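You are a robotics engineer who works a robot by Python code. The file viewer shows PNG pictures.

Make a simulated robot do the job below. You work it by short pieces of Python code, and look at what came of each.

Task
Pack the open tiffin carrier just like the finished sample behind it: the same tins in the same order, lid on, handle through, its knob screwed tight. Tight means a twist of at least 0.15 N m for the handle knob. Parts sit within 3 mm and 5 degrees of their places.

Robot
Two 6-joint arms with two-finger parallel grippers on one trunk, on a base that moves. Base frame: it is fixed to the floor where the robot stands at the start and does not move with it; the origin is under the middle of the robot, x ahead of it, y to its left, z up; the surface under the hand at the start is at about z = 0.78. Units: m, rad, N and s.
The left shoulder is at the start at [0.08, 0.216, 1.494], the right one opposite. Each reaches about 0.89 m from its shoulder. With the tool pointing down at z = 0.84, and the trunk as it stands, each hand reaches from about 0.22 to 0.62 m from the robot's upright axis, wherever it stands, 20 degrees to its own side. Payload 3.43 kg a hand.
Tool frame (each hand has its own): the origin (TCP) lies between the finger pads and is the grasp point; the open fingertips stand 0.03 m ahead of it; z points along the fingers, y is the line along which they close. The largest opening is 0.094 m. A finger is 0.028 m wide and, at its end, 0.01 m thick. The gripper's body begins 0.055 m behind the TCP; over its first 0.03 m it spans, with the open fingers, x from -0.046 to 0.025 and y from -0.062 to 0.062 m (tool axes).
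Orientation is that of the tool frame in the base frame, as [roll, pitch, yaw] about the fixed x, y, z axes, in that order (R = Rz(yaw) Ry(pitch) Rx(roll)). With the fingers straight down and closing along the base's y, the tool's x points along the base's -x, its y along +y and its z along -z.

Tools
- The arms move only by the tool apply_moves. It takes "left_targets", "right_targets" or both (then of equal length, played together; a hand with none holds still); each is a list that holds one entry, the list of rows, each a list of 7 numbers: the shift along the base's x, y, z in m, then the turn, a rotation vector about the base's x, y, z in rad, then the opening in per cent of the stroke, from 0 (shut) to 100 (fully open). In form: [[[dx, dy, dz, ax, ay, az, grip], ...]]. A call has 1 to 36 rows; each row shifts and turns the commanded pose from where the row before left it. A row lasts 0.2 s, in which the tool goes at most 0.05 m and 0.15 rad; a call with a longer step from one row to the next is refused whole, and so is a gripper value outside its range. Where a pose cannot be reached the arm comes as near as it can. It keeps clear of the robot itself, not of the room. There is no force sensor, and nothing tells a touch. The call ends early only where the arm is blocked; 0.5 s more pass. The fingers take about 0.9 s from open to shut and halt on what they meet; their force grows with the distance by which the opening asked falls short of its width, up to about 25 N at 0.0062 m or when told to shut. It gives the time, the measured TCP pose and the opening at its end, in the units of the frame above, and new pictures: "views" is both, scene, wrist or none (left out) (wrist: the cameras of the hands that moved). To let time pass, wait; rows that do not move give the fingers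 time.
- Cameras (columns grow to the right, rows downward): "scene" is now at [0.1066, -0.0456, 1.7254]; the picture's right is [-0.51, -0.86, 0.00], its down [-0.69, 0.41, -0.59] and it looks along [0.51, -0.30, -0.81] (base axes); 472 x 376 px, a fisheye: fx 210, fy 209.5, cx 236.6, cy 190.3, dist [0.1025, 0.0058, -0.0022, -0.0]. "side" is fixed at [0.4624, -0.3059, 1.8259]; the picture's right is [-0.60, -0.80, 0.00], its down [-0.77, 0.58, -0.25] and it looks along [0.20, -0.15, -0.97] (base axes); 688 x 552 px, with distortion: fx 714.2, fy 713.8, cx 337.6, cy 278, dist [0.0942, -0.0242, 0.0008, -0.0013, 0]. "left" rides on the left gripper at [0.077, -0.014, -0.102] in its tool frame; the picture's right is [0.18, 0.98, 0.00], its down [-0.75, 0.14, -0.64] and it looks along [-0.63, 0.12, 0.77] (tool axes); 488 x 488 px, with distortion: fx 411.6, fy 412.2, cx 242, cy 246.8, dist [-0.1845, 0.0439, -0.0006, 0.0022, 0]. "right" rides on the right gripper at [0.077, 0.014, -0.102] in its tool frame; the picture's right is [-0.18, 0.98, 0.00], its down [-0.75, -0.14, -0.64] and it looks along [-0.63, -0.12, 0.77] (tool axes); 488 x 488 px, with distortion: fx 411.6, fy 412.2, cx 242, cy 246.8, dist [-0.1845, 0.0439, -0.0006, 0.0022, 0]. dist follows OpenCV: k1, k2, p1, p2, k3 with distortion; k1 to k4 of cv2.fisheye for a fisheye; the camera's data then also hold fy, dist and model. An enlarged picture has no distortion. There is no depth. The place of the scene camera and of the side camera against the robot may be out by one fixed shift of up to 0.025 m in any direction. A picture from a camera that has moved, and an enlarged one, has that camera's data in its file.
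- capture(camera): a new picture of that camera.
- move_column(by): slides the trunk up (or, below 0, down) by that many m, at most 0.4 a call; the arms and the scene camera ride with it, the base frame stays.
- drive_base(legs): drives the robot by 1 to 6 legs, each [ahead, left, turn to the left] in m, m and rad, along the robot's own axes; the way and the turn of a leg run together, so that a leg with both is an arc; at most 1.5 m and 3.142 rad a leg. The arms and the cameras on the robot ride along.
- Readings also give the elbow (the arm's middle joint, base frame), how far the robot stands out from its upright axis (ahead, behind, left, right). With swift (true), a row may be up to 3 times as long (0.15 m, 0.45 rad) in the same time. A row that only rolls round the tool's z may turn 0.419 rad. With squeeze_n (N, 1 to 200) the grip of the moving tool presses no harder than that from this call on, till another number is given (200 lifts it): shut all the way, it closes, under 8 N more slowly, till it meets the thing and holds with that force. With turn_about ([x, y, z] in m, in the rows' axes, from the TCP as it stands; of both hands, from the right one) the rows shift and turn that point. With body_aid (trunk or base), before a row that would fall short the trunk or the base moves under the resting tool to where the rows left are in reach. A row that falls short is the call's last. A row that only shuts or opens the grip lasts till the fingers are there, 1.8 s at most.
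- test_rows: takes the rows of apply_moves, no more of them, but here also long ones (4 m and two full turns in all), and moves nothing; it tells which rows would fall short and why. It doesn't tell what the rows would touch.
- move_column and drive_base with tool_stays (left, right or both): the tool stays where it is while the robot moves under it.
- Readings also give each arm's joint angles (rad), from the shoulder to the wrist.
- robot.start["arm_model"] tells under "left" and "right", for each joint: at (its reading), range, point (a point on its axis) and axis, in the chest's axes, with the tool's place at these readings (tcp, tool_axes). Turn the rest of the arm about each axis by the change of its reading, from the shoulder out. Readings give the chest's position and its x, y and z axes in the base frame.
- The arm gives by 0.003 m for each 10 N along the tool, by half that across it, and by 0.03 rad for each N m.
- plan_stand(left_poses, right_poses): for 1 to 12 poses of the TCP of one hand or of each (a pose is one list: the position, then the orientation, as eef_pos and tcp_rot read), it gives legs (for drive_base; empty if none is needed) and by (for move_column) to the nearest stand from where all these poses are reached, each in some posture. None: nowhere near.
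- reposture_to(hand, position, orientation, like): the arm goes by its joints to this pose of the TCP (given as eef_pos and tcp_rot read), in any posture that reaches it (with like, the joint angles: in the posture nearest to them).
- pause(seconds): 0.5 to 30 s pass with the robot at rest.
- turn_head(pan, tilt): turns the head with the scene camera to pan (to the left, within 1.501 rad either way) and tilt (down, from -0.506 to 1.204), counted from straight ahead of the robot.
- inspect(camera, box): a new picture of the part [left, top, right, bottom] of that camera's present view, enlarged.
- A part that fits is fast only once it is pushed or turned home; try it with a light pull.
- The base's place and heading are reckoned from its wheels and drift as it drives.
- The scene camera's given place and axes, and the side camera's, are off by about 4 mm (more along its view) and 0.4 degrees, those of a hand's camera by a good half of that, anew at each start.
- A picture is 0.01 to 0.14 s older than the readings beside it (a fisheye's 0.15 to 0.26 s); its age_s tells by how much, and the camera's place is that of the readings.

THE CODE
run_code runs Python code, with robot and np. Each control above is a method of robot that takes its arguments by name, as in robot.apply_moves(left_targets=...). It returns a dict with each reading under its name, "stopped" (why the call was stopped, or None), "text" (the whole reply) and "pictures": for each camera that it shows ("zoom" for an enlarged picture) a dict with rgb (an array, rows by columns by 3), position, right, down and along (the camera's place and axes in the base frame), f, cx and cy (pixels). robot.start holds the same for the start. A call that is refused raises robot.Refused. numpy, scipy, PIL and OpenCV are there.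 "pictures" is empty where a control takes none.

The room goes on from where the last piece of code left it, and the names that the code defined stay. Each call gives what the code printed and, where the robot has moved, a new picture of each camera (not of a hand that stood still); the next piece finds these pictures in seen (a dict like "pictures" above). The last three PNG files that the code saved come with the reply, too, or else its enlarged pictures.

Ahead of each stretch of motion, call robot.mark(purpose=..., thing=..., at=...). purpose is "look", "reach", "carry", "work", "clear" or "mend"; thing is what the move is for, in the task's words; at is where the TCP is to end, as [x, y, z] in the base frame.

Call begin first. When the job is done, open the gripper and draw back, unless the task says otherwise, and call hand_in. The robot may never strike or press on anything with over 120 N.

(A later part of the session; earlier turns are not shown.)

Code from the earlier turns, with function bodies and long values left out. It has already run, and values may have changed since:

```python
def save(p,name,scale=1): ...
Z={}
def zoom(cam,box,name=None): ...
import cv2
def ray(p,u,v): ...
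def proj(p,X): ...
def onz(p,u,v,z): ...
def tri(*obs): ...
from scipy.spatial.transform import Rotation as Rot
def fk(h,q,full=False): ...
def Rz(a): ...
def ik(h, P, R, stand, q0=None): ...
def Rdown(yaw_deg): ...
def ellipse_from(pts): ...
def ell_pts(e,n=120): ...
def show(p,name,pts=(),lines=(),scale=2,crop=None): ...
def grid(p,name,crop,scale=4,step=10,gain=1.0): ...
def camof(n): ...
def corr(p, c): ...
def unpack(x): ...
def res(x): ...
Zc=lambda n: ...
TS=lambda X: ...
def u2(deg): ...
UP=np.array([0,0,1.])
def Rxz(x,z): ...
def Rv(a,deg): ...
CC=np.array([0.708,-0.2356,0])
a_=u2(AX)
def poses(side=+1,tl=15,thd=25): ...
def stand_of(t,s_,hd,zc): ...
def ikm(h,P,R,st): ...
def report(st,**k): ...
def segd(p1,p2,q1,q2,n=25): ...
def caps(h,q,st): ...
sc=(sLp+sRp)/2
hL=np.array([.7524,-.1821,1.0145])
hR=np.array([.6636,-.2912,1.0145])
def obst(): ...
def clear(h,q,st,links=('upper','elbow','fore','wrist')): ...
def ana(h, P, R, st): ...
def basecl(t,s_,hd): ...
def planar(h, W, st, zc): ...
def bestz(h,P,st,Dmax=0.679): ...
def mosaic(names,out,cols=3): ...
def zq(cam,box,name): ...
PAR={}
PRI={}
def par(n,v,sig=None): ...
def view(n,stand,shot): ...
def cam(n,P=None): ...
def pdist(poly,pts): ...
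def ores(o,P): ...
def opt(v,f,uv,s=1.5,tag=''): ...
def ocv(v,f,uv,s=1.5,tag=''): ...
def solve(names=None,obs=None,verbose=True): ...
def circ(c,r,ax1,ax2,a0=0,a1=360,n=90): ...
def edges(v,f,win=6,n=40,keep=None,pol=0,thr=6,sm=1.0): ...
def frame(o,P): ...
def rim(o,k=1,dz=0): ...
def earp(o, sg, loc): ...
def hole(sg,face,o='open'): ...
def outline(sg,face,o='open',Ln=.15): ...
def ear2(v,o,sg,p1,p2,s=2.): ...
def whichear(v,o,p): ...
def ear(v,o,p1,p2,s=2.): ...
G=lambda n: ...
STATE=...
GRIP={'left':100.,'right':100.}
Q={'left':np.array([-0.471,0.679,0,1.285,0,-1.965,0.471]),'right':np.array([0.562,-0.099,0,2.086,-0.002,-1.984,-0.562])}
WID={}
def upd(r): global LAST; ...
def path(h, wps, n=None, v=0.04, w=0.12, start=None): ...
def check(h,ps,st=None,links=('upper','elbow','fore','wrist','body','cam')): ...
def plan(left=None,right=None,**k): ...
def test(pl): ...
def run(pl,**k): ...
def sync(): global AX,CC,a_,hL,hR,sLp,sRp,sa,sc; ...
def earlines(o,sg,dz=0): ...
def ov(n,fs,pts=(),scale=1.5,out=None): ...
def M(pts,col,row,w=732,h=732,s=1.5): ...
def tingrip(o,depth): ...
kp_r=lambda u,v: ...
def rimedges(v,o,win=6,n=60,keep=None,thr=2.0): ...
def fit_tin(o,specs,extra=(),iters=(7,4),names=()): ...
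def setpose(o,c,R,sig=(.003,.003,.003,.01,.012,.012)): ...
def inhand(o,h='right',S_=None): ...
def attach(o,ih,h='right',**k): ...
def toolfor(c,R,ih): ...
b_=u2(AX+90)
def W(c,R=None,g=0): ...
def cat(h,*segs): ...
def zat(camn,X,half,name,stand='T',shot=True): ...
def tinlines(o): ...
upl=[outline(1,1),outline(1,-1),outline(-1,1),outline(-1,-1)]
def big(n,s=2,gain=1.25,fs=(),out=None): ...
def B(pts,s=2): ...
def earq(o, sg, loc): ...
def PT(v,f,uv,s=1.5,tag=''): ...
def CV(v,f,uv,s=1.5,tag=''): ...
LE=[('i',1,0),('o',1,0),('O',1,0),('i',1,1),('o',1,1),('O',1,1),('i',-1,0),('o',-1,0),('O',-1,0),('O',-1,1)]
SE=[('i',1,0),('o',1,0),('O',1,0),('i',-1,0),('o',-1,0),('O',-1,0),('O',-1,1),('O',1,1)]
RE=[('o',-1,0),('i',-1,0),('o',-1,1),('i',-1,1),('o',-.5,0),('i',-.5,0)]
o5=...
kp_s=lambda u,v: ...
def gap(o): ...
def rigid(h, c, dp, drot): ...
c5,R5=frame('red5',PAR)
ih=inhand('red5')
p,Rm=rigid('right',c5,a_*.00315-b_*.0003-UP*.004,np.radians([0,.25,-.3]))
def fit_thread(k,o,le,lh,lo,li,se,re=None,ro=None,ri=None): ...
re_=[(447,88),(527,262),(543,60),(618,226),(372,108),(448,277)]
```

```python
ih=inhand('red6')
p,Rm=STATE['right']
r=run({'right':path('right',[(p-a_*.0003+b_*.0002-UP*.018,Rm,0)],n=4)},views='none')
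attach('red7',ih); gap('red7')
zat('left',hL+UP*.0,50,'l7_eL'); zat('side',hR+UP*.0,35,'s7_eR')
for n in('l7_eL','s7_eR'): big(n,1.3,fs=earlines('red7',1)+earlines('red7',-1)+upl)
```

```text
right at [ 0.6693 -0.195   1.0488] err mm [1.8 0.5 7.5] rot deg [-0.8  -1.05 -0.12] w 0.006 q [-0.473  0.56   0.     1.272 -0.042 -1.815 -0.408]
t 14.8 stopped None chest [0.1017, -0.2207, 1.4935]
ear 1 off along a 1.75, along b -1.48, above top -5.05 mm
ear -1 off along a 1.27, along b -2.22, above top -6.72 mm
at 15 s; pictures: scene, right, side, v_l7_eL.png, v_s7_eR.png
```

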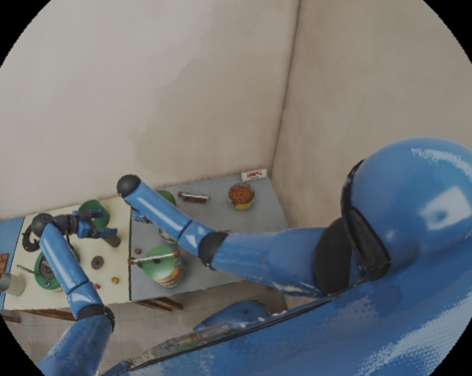

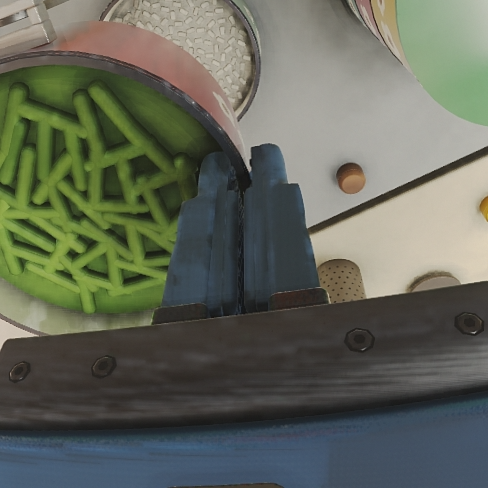

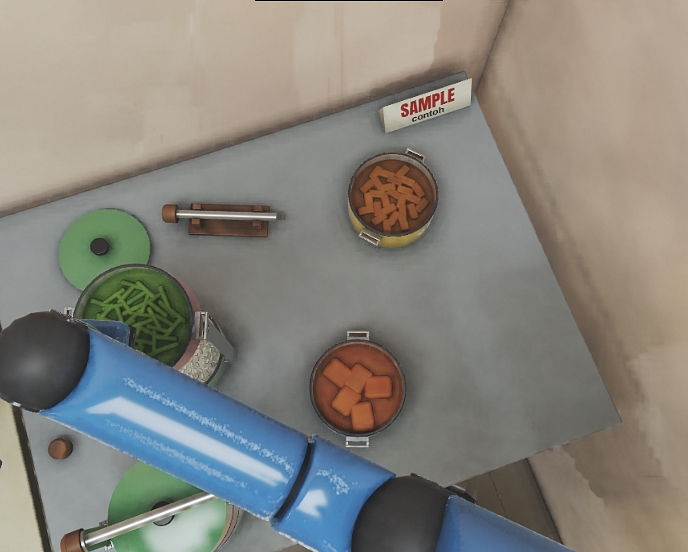

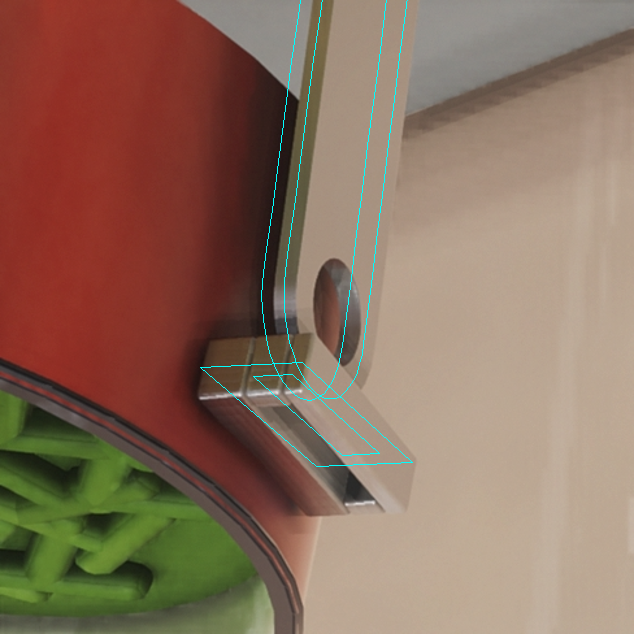

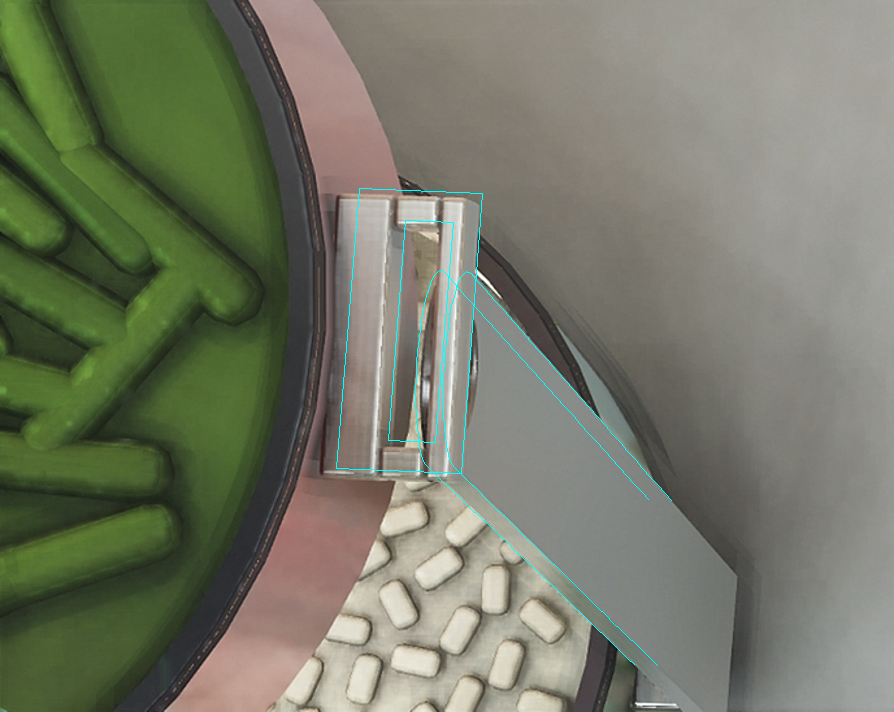

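```python
zat('left',hL+UP*.015,40,'l7_eL'); zat('side',hR+UP*.02,30,'s7_eR'); zat('right',hR+UP*.02,45,'r7_eR')
mosaic([ov(n,[],scale=1.0) for n in('l7_eL','r7_eR')],'w7.png',2)
robot.mark(purpose='mend',thing='red tin',at=[0.667,-0.196,1.058])
def rows_run(h,rows,**k):
    rows=[[float(x) for x in r_] for r_ in rows]
    r=upd(robot.apply_moves(**{h+'_targets':[rows]},**k)); GRIP[h]=rows[-1][6]
    print(h,STATE[h][0],'rpy',r[h+'_tcp_rot'],'w',WID[h],'q',Q[h],'t',r['time_s'],'stopped',r['stopped']); return r
r=rows_run('right',[[0,0,.008,0,0,0,0],[0,0,.008,0,0,0,0]],views='none')
attach('red8',ih); gap('red8')
zat('left',hL+UP*.015,40,'l8_eL'); zat('side',hR+UP*.02,30,'s8_eR'); zat('right',hR+UP*.02,45,'r8_eR')
for n in('l8_eL','s8_eR','r8_eR'): big(n,2)
```

```text
right [ 0.6688 -0.1948  1.0579] rpy [-3.12, -0.006, -2.266] w 0.005 q [-0.466  0.571  0.     1.288 -0.023 -1.857 -0.412] t 15.8 stopped None
ear 1 off along a 1.26, along b -0.28, above top 2.04 mm
ear -1 off along a 0.78, along b -0.84, above top 1.48 mm
at 16 s; pictures: scene, right, side, v_l8_eL.png, v_s8_eR.png, v_r8_eR.png
```

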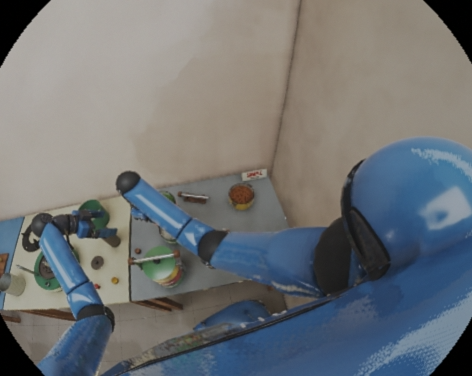

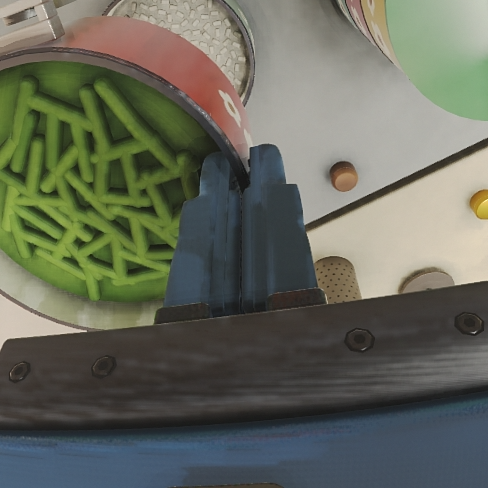

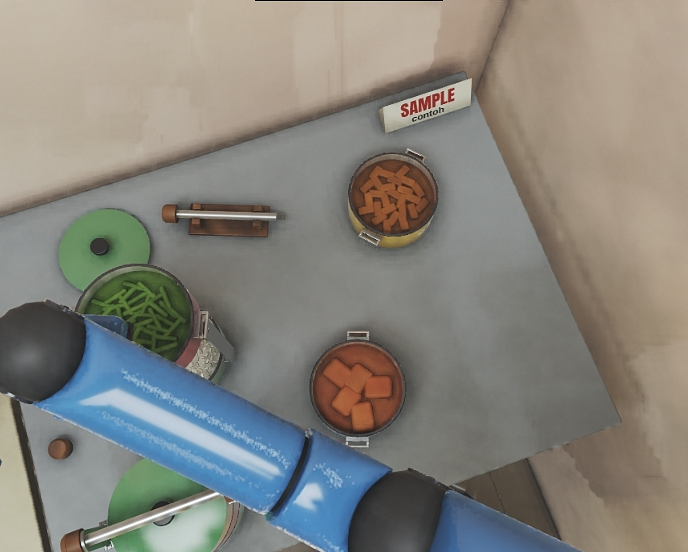

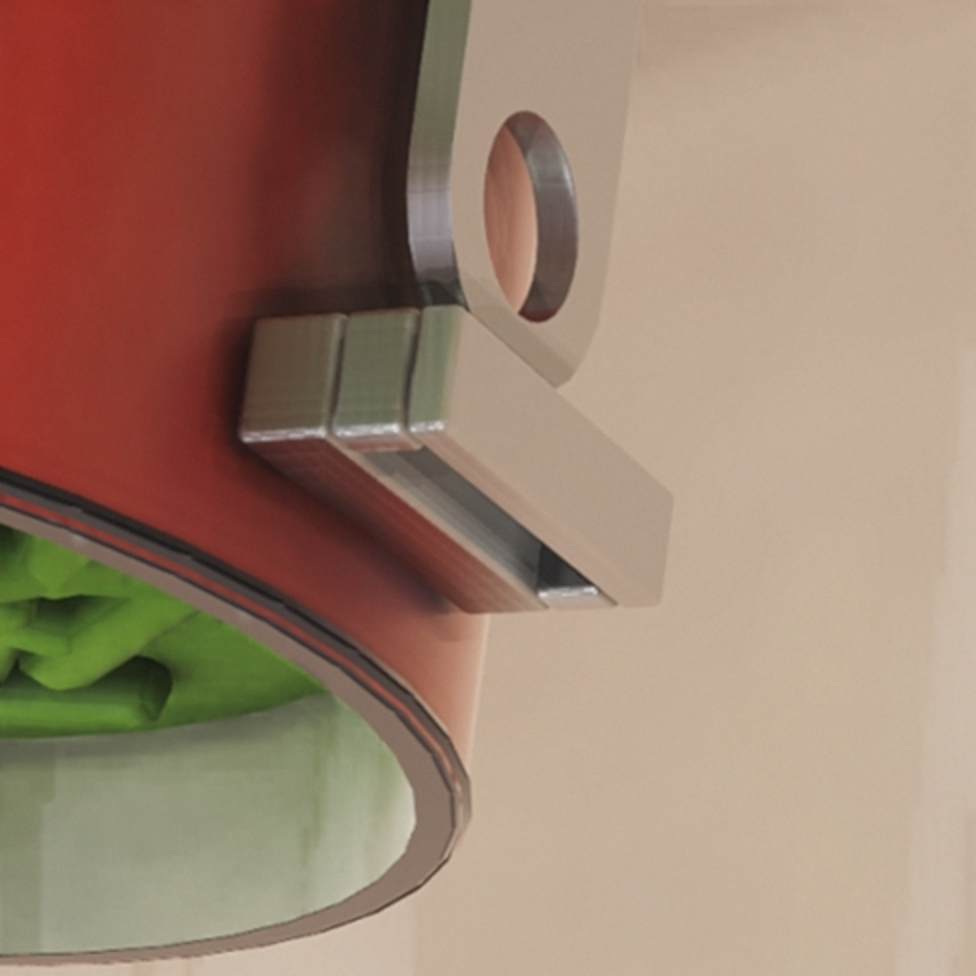

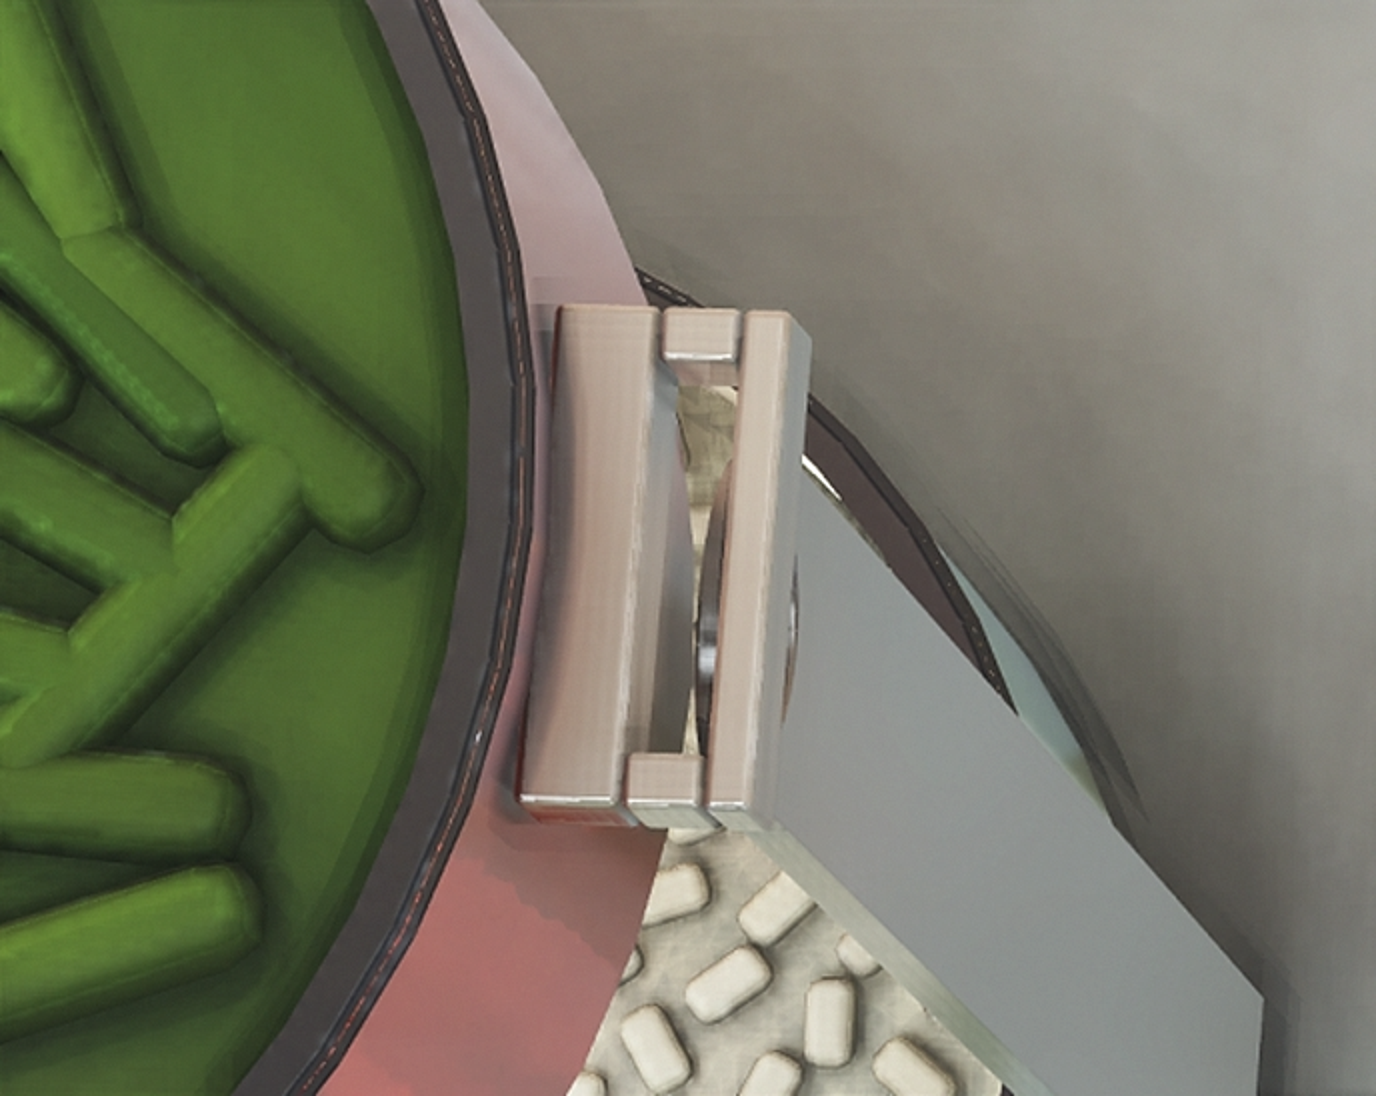

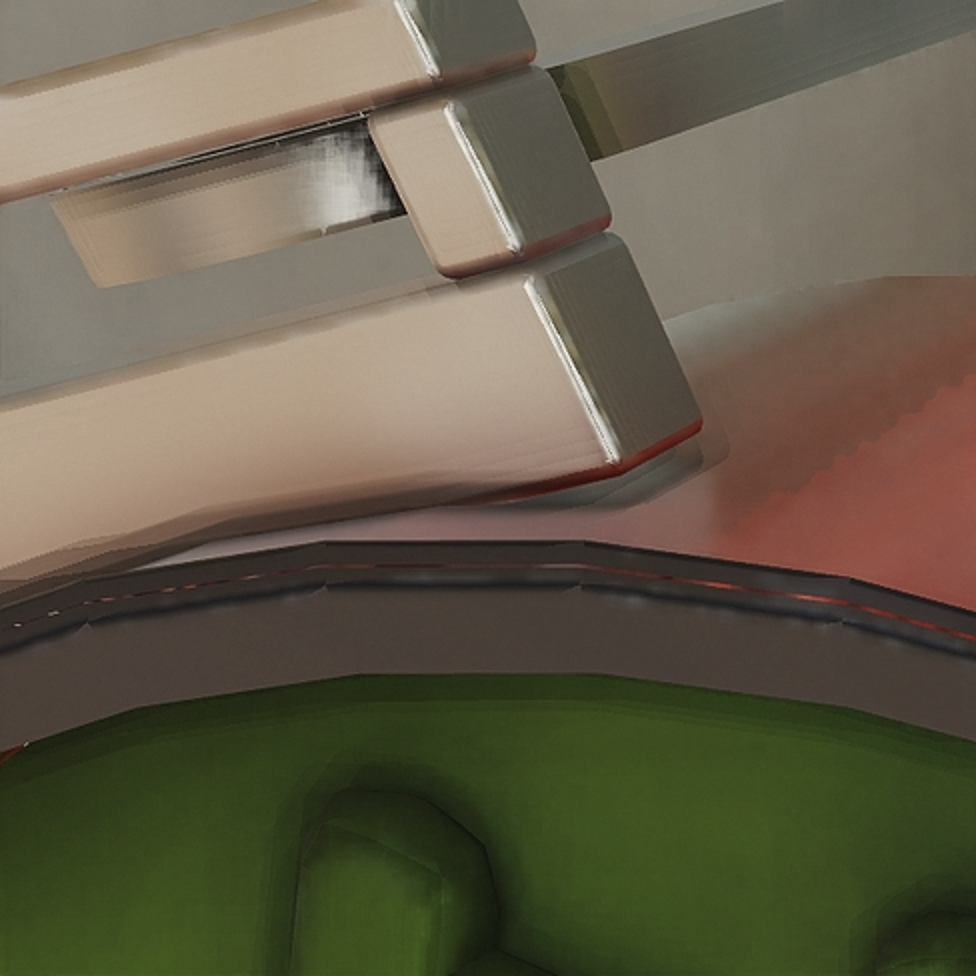

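```python
g=fit_thread(8,'red8',[(331,436),(408,433),(448,430),(348,312),(421,309),(463,306),(549,608),(619,606),(662,605),(675,493)],[(527,111),(578,221),(537,322),(484,208)],[(471,5),(451,190),(597,320),(570,378)],[(428,5),(408,198)],
 [(662,307),(742,309),(792,311),(622,802),(705,805),(755,807),(772,827),(813,338)],[(443,90),(523,265),(538,64),(613,230),(367,112),(444,280)],[(49,198),(200,162),(565,64)],[(101,288),(260,250),(620,152),(975,33)])
for n in('l7_eL','s7_eR','r7_eR'): big(n,2)
```

```text
cost 11.7 n 83
  red8 [ 0.7159 -0.2372  1.0399  0.8927  0.0054 -0.0083] +- [0.0001 0.0001 0.0003 0.0021 0.0047 0.0043]
  shot_l8 [-0.0004  0.0007  0.0011 -0.001   0.0003  0.0021] +- [0.0006 0.0009 0.0007 0.0019 0.0019 0.0021]
  shot_r8 [-0.002  -0.0023 -0.0006  0.0023 -0.0011  0.0017] +- [0.001  0.0009 0.002  0.004  0.0045 0.0041]
l8_eL:ear 1.1 | l8_eL:hole 0.4 | l8_eL:o 0.5 | l8_eL:i 0.7 | s8_eR:ear 0.5 | r8_eR:ear 1.3 | r8_eR:o 1.7 | r8_eR:i 2.5
[51.1488  0.3092 -0.4747]
ear 1 off along a 1.11, along b 0.30, above top 1.89 mm
ear -1 off along a 0.63, along b -0.86, above top 0.53 mm
at 16 s; pictures: v_l7_eL.png, v_s7_eR.png, v_r7_eR.png
```

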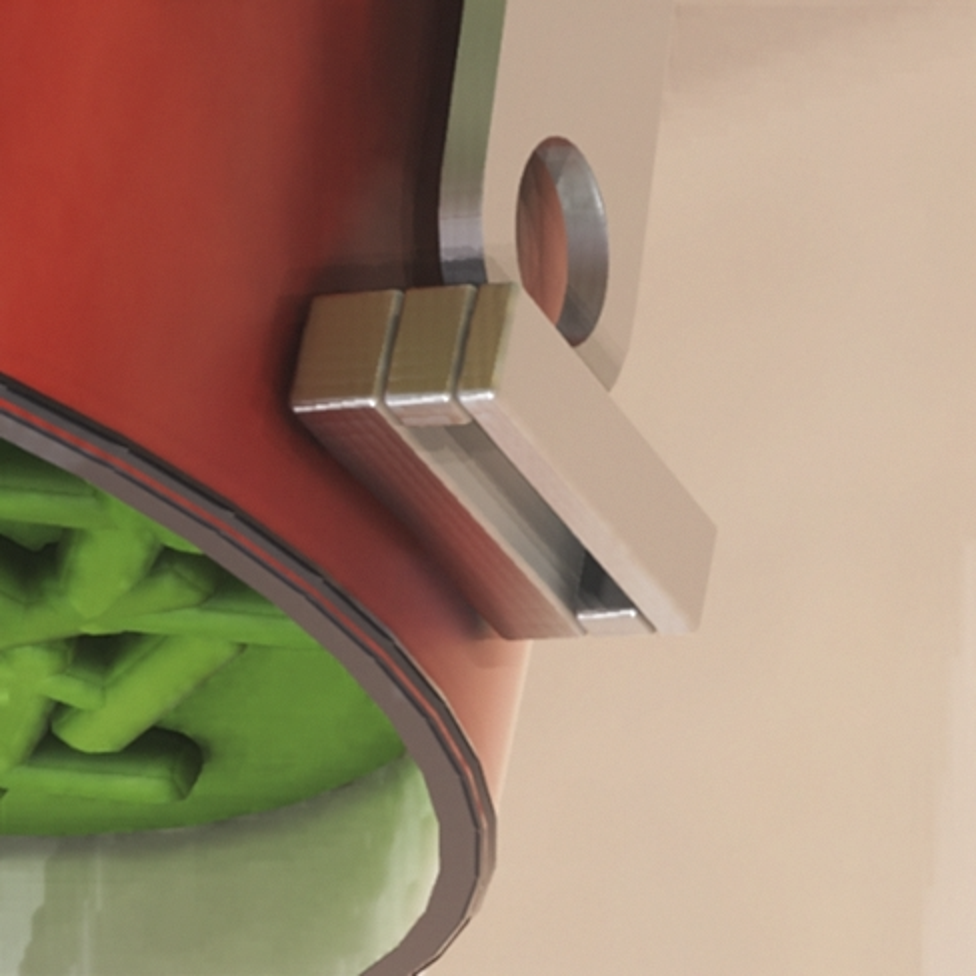

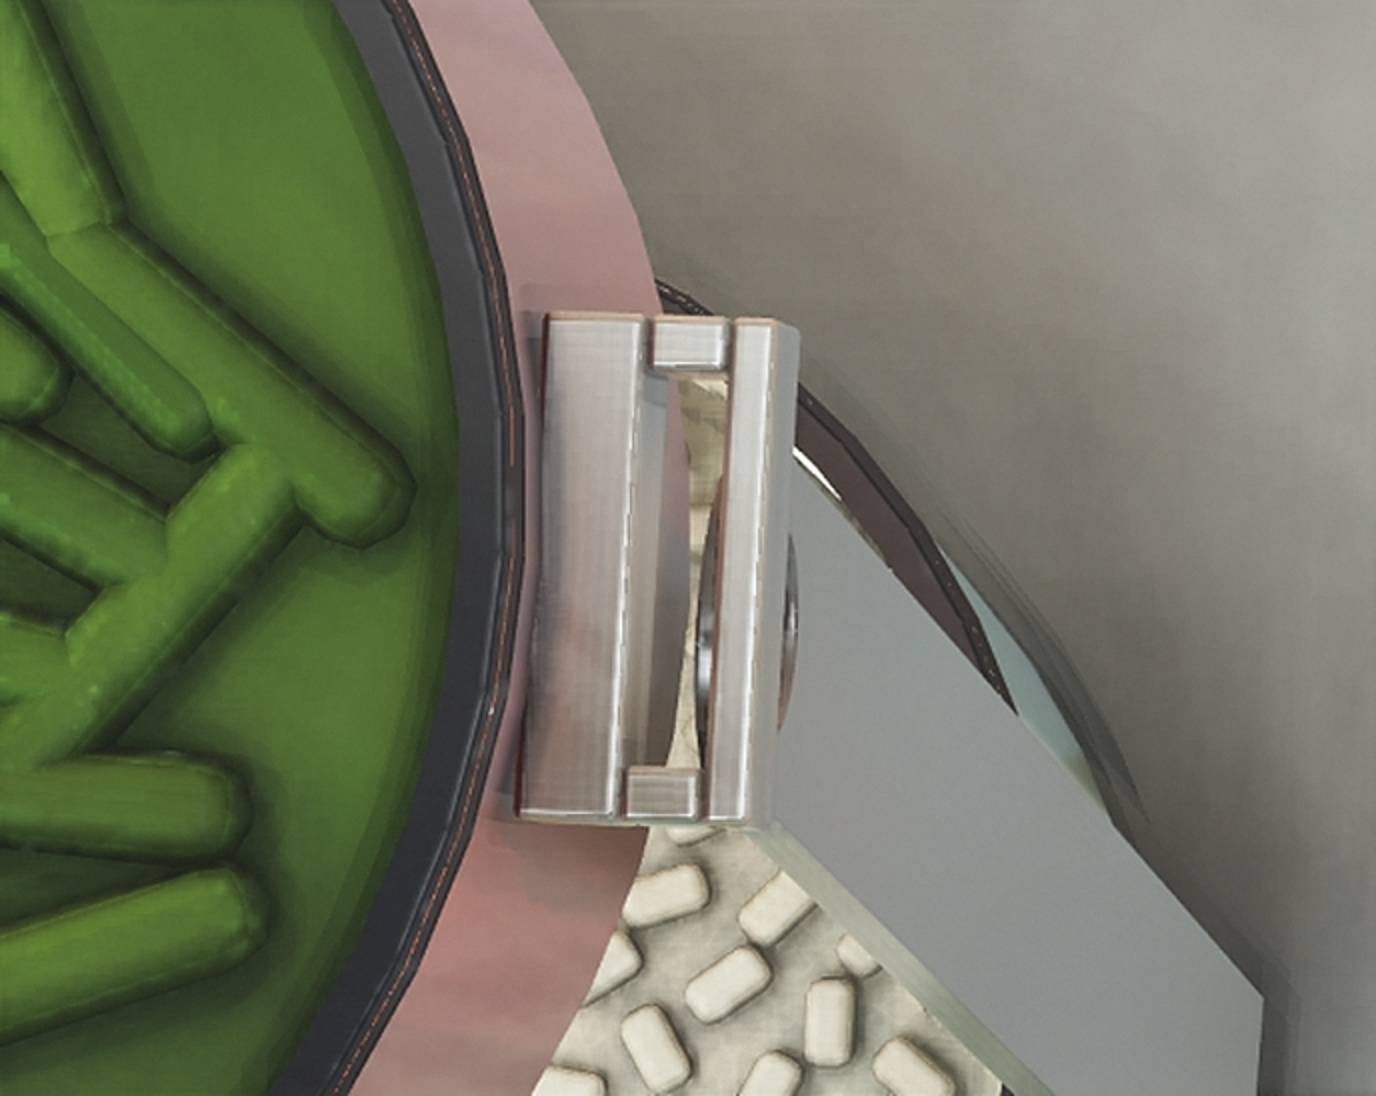

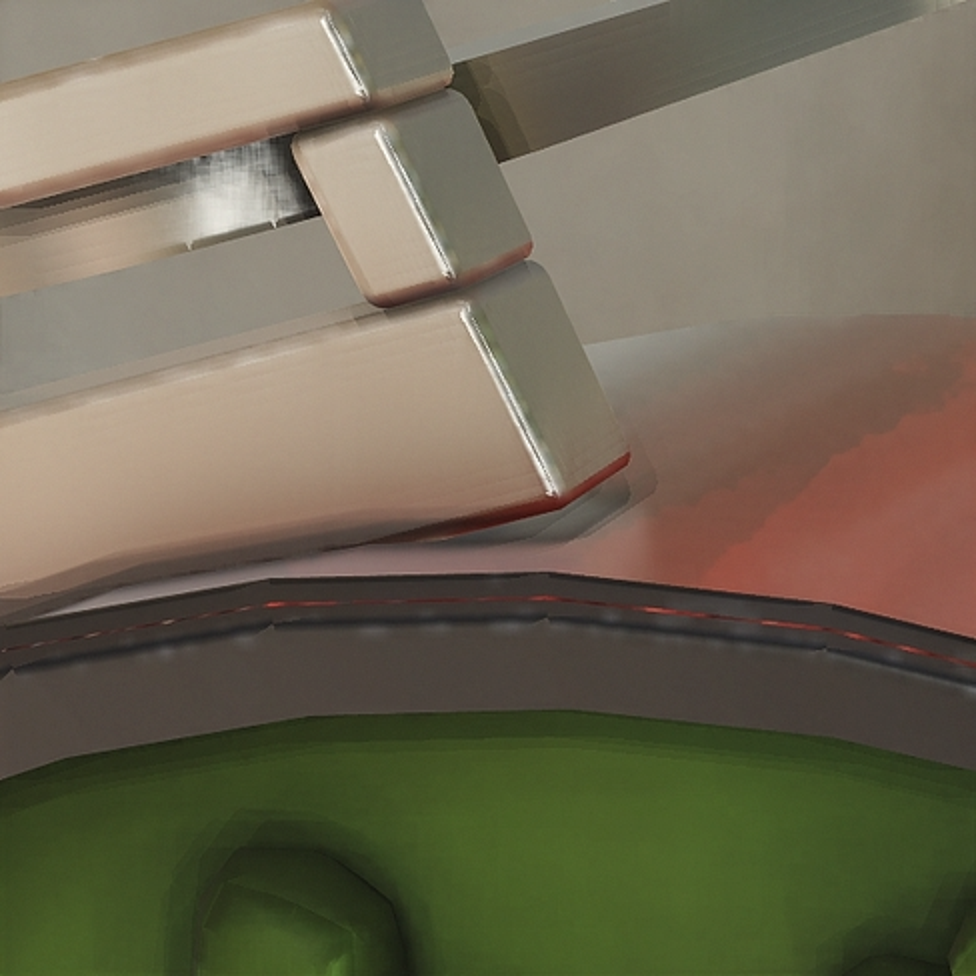

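```python
def track(n0,n1,box,rad=110):
    g=lambda n:cv2.GaussianBlur(cv2.cvtColor(Z[n]['rgb'],cv2.COLOR_RGB2GRAY).astype(np.float32),(0,0),1.0)
    hp=lambda a:a-cv2.GaussianBlur(a,(0,0),5)
    A,Bm=hp(g(n0)),hp(g(n1)); x0,y0,x1,y1=[int(v) for v in box]; T=A[y0:y1,x0:x1]
    X0,Y0=max(0,x0-rad),max(0,y0-rad); m=cv2.matchTemplate(Bm[Y0:y1+rad,X0:x1+rad],T,cv2.TM_CCOEFF_NORMED); _,mx,_,(i,j)=cv2.minMaxLoc(m)
    sub=lambda a,b,c:0.5*(a-c)/(a-2*b+c)
    dx=sub(*m[j,i-1:i+2]) if 0<i<m.shape[1]-1 else 0; dy=sub(*m[j-1:j+2,i]) if 0<j<m.shape[0]-1 else 0
    return np.array([X0+i+dx-x0,Y0+j+dy-y0]),mx
REF=dict(k=8,le=np.array([(331,436),(408,433),(448,430),(348,312),(421,309),(463,306),(549,608),(619,606),(662,605),(675,493)],float),lh=np.array([(527,111),(578,221),(537,322),(484,208)],float),lo=np.array([(471,5),(451,190),(597,320),(570,378)],float),li=np.array([(428,5),(408,198)],float),
 se=np.array([(662,307),(742,309),(792,311),(622,802),(705,805),(755,807),(772,827),(813,338)],float))
def shots(k):
    zat('left',hL+UP*.015,40,'l%d_eL'%k); zat('side',hR+UP*.02,30,'s%d_eR'%k); zat('right',hR+UP*.02,45,'r%d_eR'%k)
def auto(k,o):
    k0=REF['k']; l0,l1,s0,s1='l%d_eL'%k0,'l%d_eL'%k,'s%d_eR'%k0,'s%d_eR'%k
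    d1,m1=track(l0,l1,(115,170,240,232)); d2,m2=track(l0,l1,(255,270,340,315)); d3,m3=track(l0,l1,(198,40,300,125)); d4,m4=track(s0,s1,(300,140,400,185)); d5,m5=track(s0,s1,(270,370,380,408))
    print('track',np.round([d1,d2,d3,d4,d5],1).tolist(),np.round([m1,m2,m3,m4,m5],2))
    le=REF['le']+2*np.array([d1]*6+[d2]*4); se=REF['se']+2*np.array([d4,d4,d4,d5,d5,d5,d5,d4])
    attach(o,ih,sig=(.003,.003,.003,.01,.006,.006))
    return fit_thread(k,o,le,REF['lh']+2*d3,REF['lo']+2*d3,REF['li']+2*d3,se)
ih=inhand('red8'); c8,_=frame('red8',PAR)
p,Rm=rigid('right',c8,-a_*.0011+b_*.0003,np.radians([0,0,-.45]))
r=run({'right':path('right',[(p,Rm,0)],n=1)},views='none')
shots(9); g=auto(9,'red9'); big('r9_eR',1.3)
```

```text
right at [ 0.6696 -0.1951  1.0592] err mm [ 1.4 -0.   1.3] rot deg [-0.04 -0.04 -0.01] w 0.005 q [-0.464  0.569  0.     1.293 -0.023 -1.859 -0.405]
t 16.4 stopped None chest [0.1032, -0.2222, 1.4939]
track [[-5.5, 9.0], [-7.300000190734863, 8.100000381469727], [-0.699999988079071, 1.399999976158142], [9.800000190734863, 3.700000047683716], [7.5, 3.5999999046325684]] [0.94 0.99 0.95 0.95 0.85]
cost 7.6 n 58
  red9 [ 0.7152 -0.2384  1.0406  0.8818  0.0023 -0.0068] +- [0.0001 0.0001 0.0003 0.0021 0.0044 0.0039]
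  shot_l9 [-0.0004  0.0007  0.0011 -0.0009 -0.0002  0.002 ] +- [0.0006 0.0009 0.0007 0.0019 0.0019 0.002 ]
l9_eL:ear 1.0 | l9_eL:hole 0.4 | l9_eL:o 0.6 | l9_eL:i 0.6 | s9_eR:ear 0.6
[50.5262  0.1297 -0.3878]
ear 1 off along a -0.22, along b -0.73, above top 2.37 mm
ear -1 off along a -0.71, along b -0.31, above top 1.49 mm
at 16 s; pictures: scene, side, v_r9_eR.png
```

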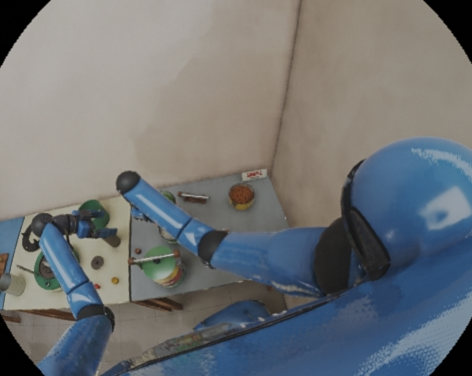

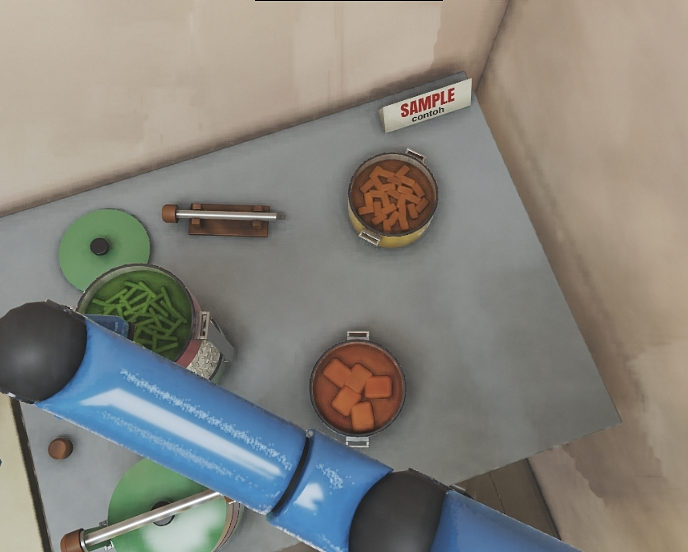

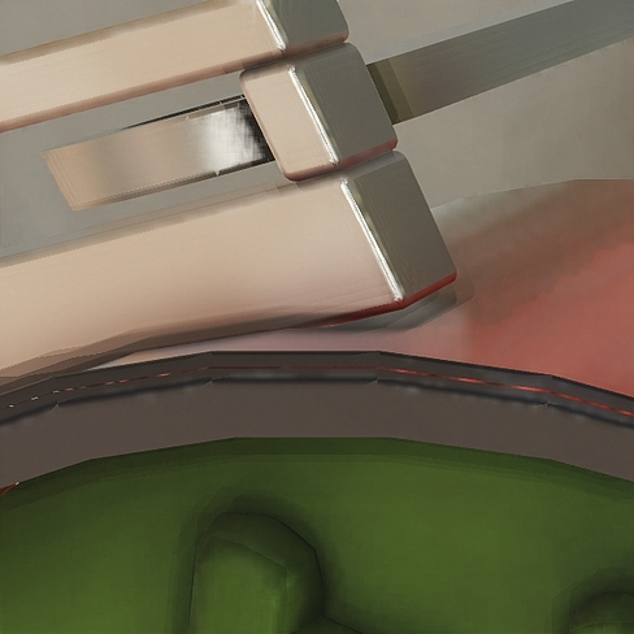

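```python
ih=inhand('red9')
robot.mark(purpose='carry',thing='red tin',at=[0.668,-0.196,0.92])
r=rows_run('right',[[0,0,-.002,0,0,0,0]]*3,views='none')
shots(10); g=auto(10,'red10'); big('r10_eR',1.3); big('l10_eL',1.3)
```

```text
right [ 0.6682 -0.1953  1.0517] rpy [-3.119, -0.006, -2.274] w 0.0051 q [-0.466  0.564  0.     1.279 -0.023 -1.84  -0.403] t 17.4 stopped None
track [[-0.20000000298023224, -37.29999923706055], [-1.899999976158142, -35.400001525878906], [0.8999999761581421, 1.2999999523162842], [21.5, 13.699999809265137], [19.899999618530273, 12.100000381469727]] [0.94 0.97 0.81 0.94 0.88]
cost 6.7 n 58
  red10 [ 0.7151 -0.2387  1.0346  0.8816  0.0035 -0.0057] +- [0.0001 0.0001 0.0003 0.0021 0.0043 0.0039]
  shot_l10 [-0.0004  0.0003  0.001  -0.0011 -0.0005  0.0012] +- [0.0006 0.0008 0.0007 0.0019 0.0019 0.0018]
l10_eL:ear 0.9 | l10_eL:hole 0.4 | l10_eL:o 0.6 | l10_eL:i 0.6 | s10_eR:ear 0.7
[50.5129  0.2014 -0.3276]
ear 1 off along a -0.60, along b -0.80, above top -3.60 mm
ear -1 off along a -1.09, along b -0.35, above top -4.52 mm
at 17 s; pictures: scene, right, side, v_r10_eR.png, v_l10_eL.png
```

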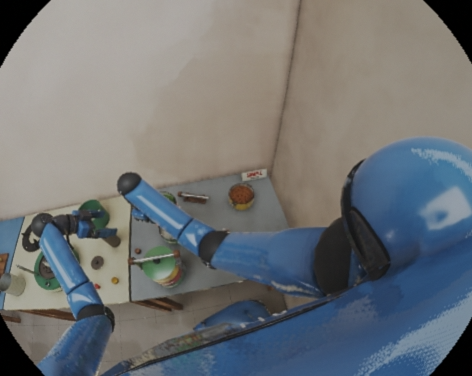

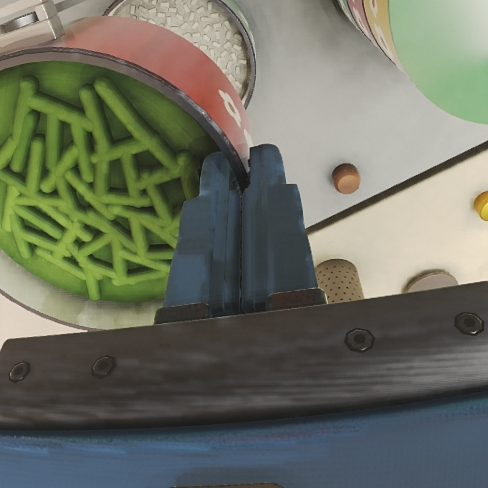

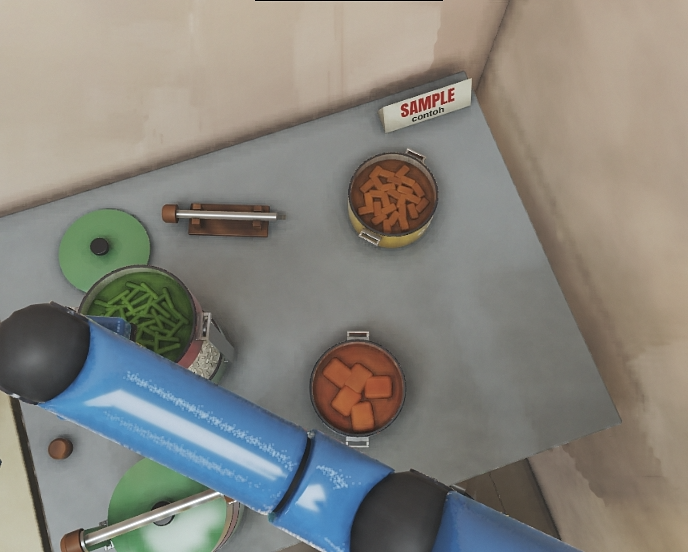

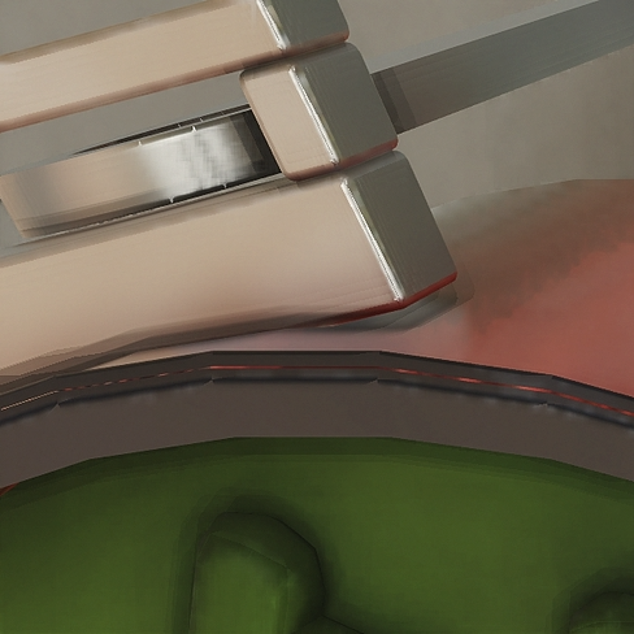

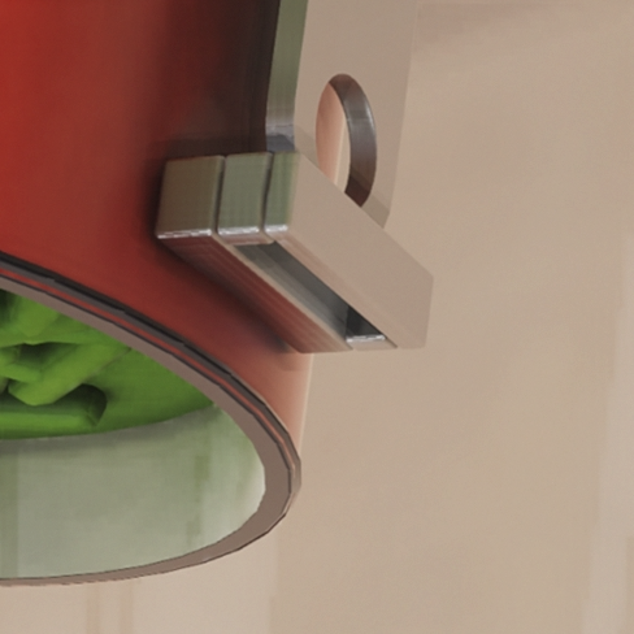

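```python
ih=inhand('red10')
for (u,v) in[(255,244),(262,295),(270,337),(280,375)]:
    zs=np.linspace(.76,1.0,481); pc=cam('h_sample2'); e=[]
    for z in zs:
        X=onz(pc,u,v,z); e.append(abs(np.linalg.norm(X[:2]-sc[:2])-.0645) if X[0]<sc[0] else 9)
    print(round(zs[int(np.argmin(e))],4),end=' ')
print()
p,Rm=STATE['right']
r=run({'right':path('right',[(p+a_*.0005+b_*.0005-UP*.012,Rm,0),(p+a_*.0006+b_*.0005-UP*.07,Rm,0)],n=7)},views='none')
attach('red11',ih); gap('red11')
zat('left',hL-UP*.05,55,'l11_eL'); zat('side',hR-UP*.04,40,'s11_eR'); zat('right',hR-UP*.04,45,'r11_eR')
for n in('l11_eL','s11_eR','r11_eR'): big(n,1.3,fs=earlines('red11',1)+earlines('red11',-1)+upl)
```

```text
0.9435 0.887 0.834 0.781 
right at [ 0.6688 -0.1956  0.982 ] err mm [ 0.6 -1.1  0.3] rot deg [0. 0. 0.] w 0.0051 q [-0.466  0.552  0.     1.079 -0.023 -1.628 -0.4  ]
t 19.1 stopped None chest [0.1032, -0.2221, 1.4939]
ear 1 off along a -0.45, along b -1.45, above top -73.30 mm
ear -1 off along a -0.94, along b -1.00, above top -74.22 mm
at 19 s; pictures: scene, right, side, v_l11_eL.png, v_s11_eR.png, v_r11_eR.png
```

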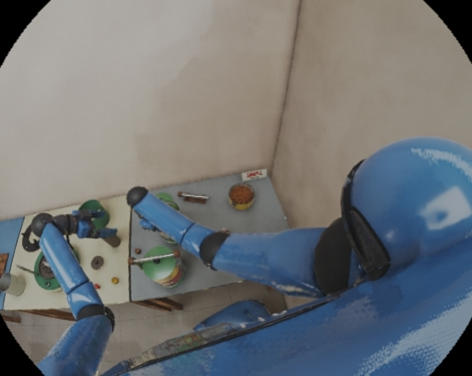

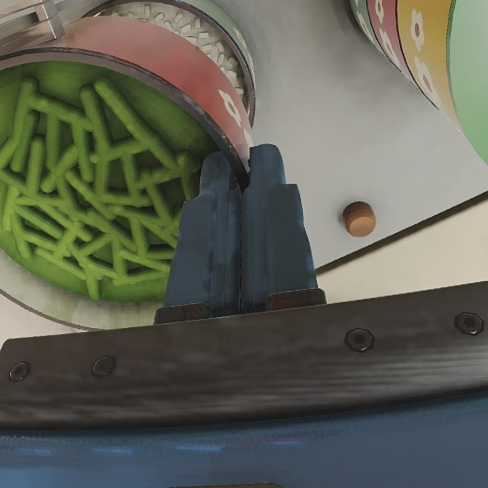

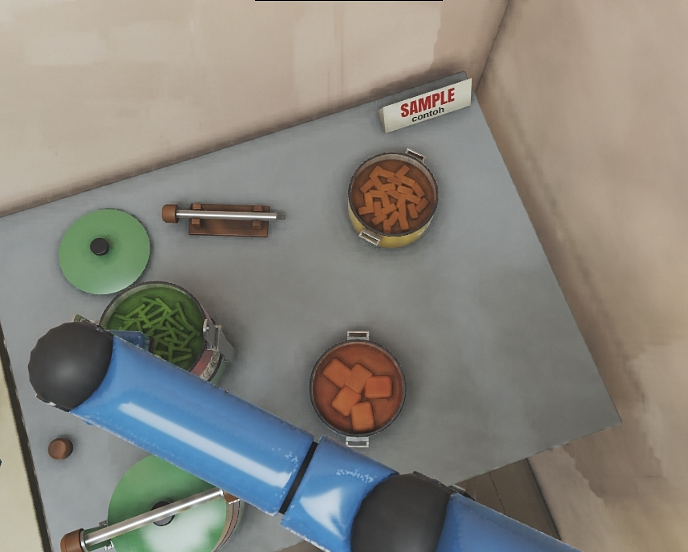

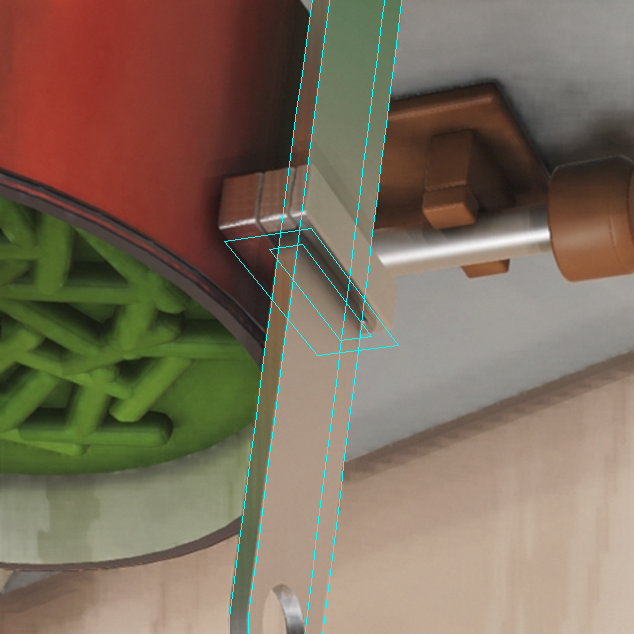

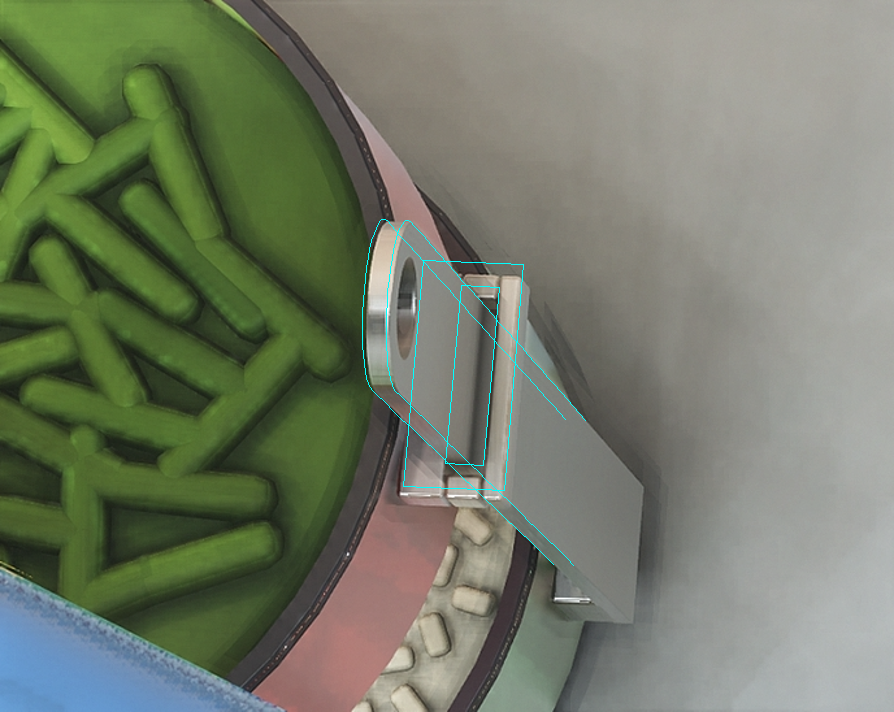

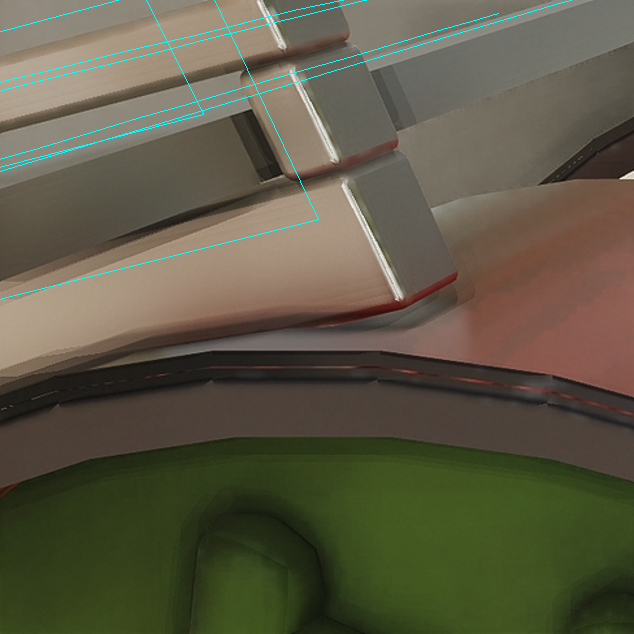

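```python
p,Rm=STATE['right']
pl={'right':cat('right',([(p+a_*.0007-b_*.0002-UP*.060,Rm,0)],dict(n=5)),([(p+a_*.0007-b_*.0002-UP*.069,Rm,0)],dict(n=3)))}
check('right',pl['right'][1])
r=run(pl,views='none')
attach('red12',ih); gap('red12'); print(PAR['red12'])
zat('left',CC+UP*.87,100,'l12_t'); zat('side',hR-UP*.12,45,'s12_eR'); zq('right',[0,0,330,330],'r12_tin'); view('r12_tin','T','r12')
for n in('l12_t','s12_eR'): big(n,1.5,fs=tinlines('red12')+[rim('open',2)])
big('r12_tin',1.5)
```

```text
right 8 rows; ik err 0.0000 margin 0.41 clear 0.015 body-sb q end [-0.47  0.62  0.    0.74 -0.02 -1.36 -0.39]
right at [ 0.668  -0.1956  0.9127] err mm [-1.4 -0.4 -0.3] rot deg [0. 0. 0.] w 0.0051 q [-0.464  0.607  0.     0.768 -0.023 -1.372 -0.394]
t 21.0 stopped None chest [0.1031, -0.2221, 1.4939]
ear 1 off along a -0.96, along b -0.83, above top -142.60 mm
ear -1 off along a -1.45, along b -0.38, above top -143.52 mm
[ 0.7149 -0.239   0.8956  0.8816  0.0035 -0.0057]
at 21 s; pictures: scene, right, side, v_l12_t.png, v_s12_eR.png, v_r12_tin.png
```

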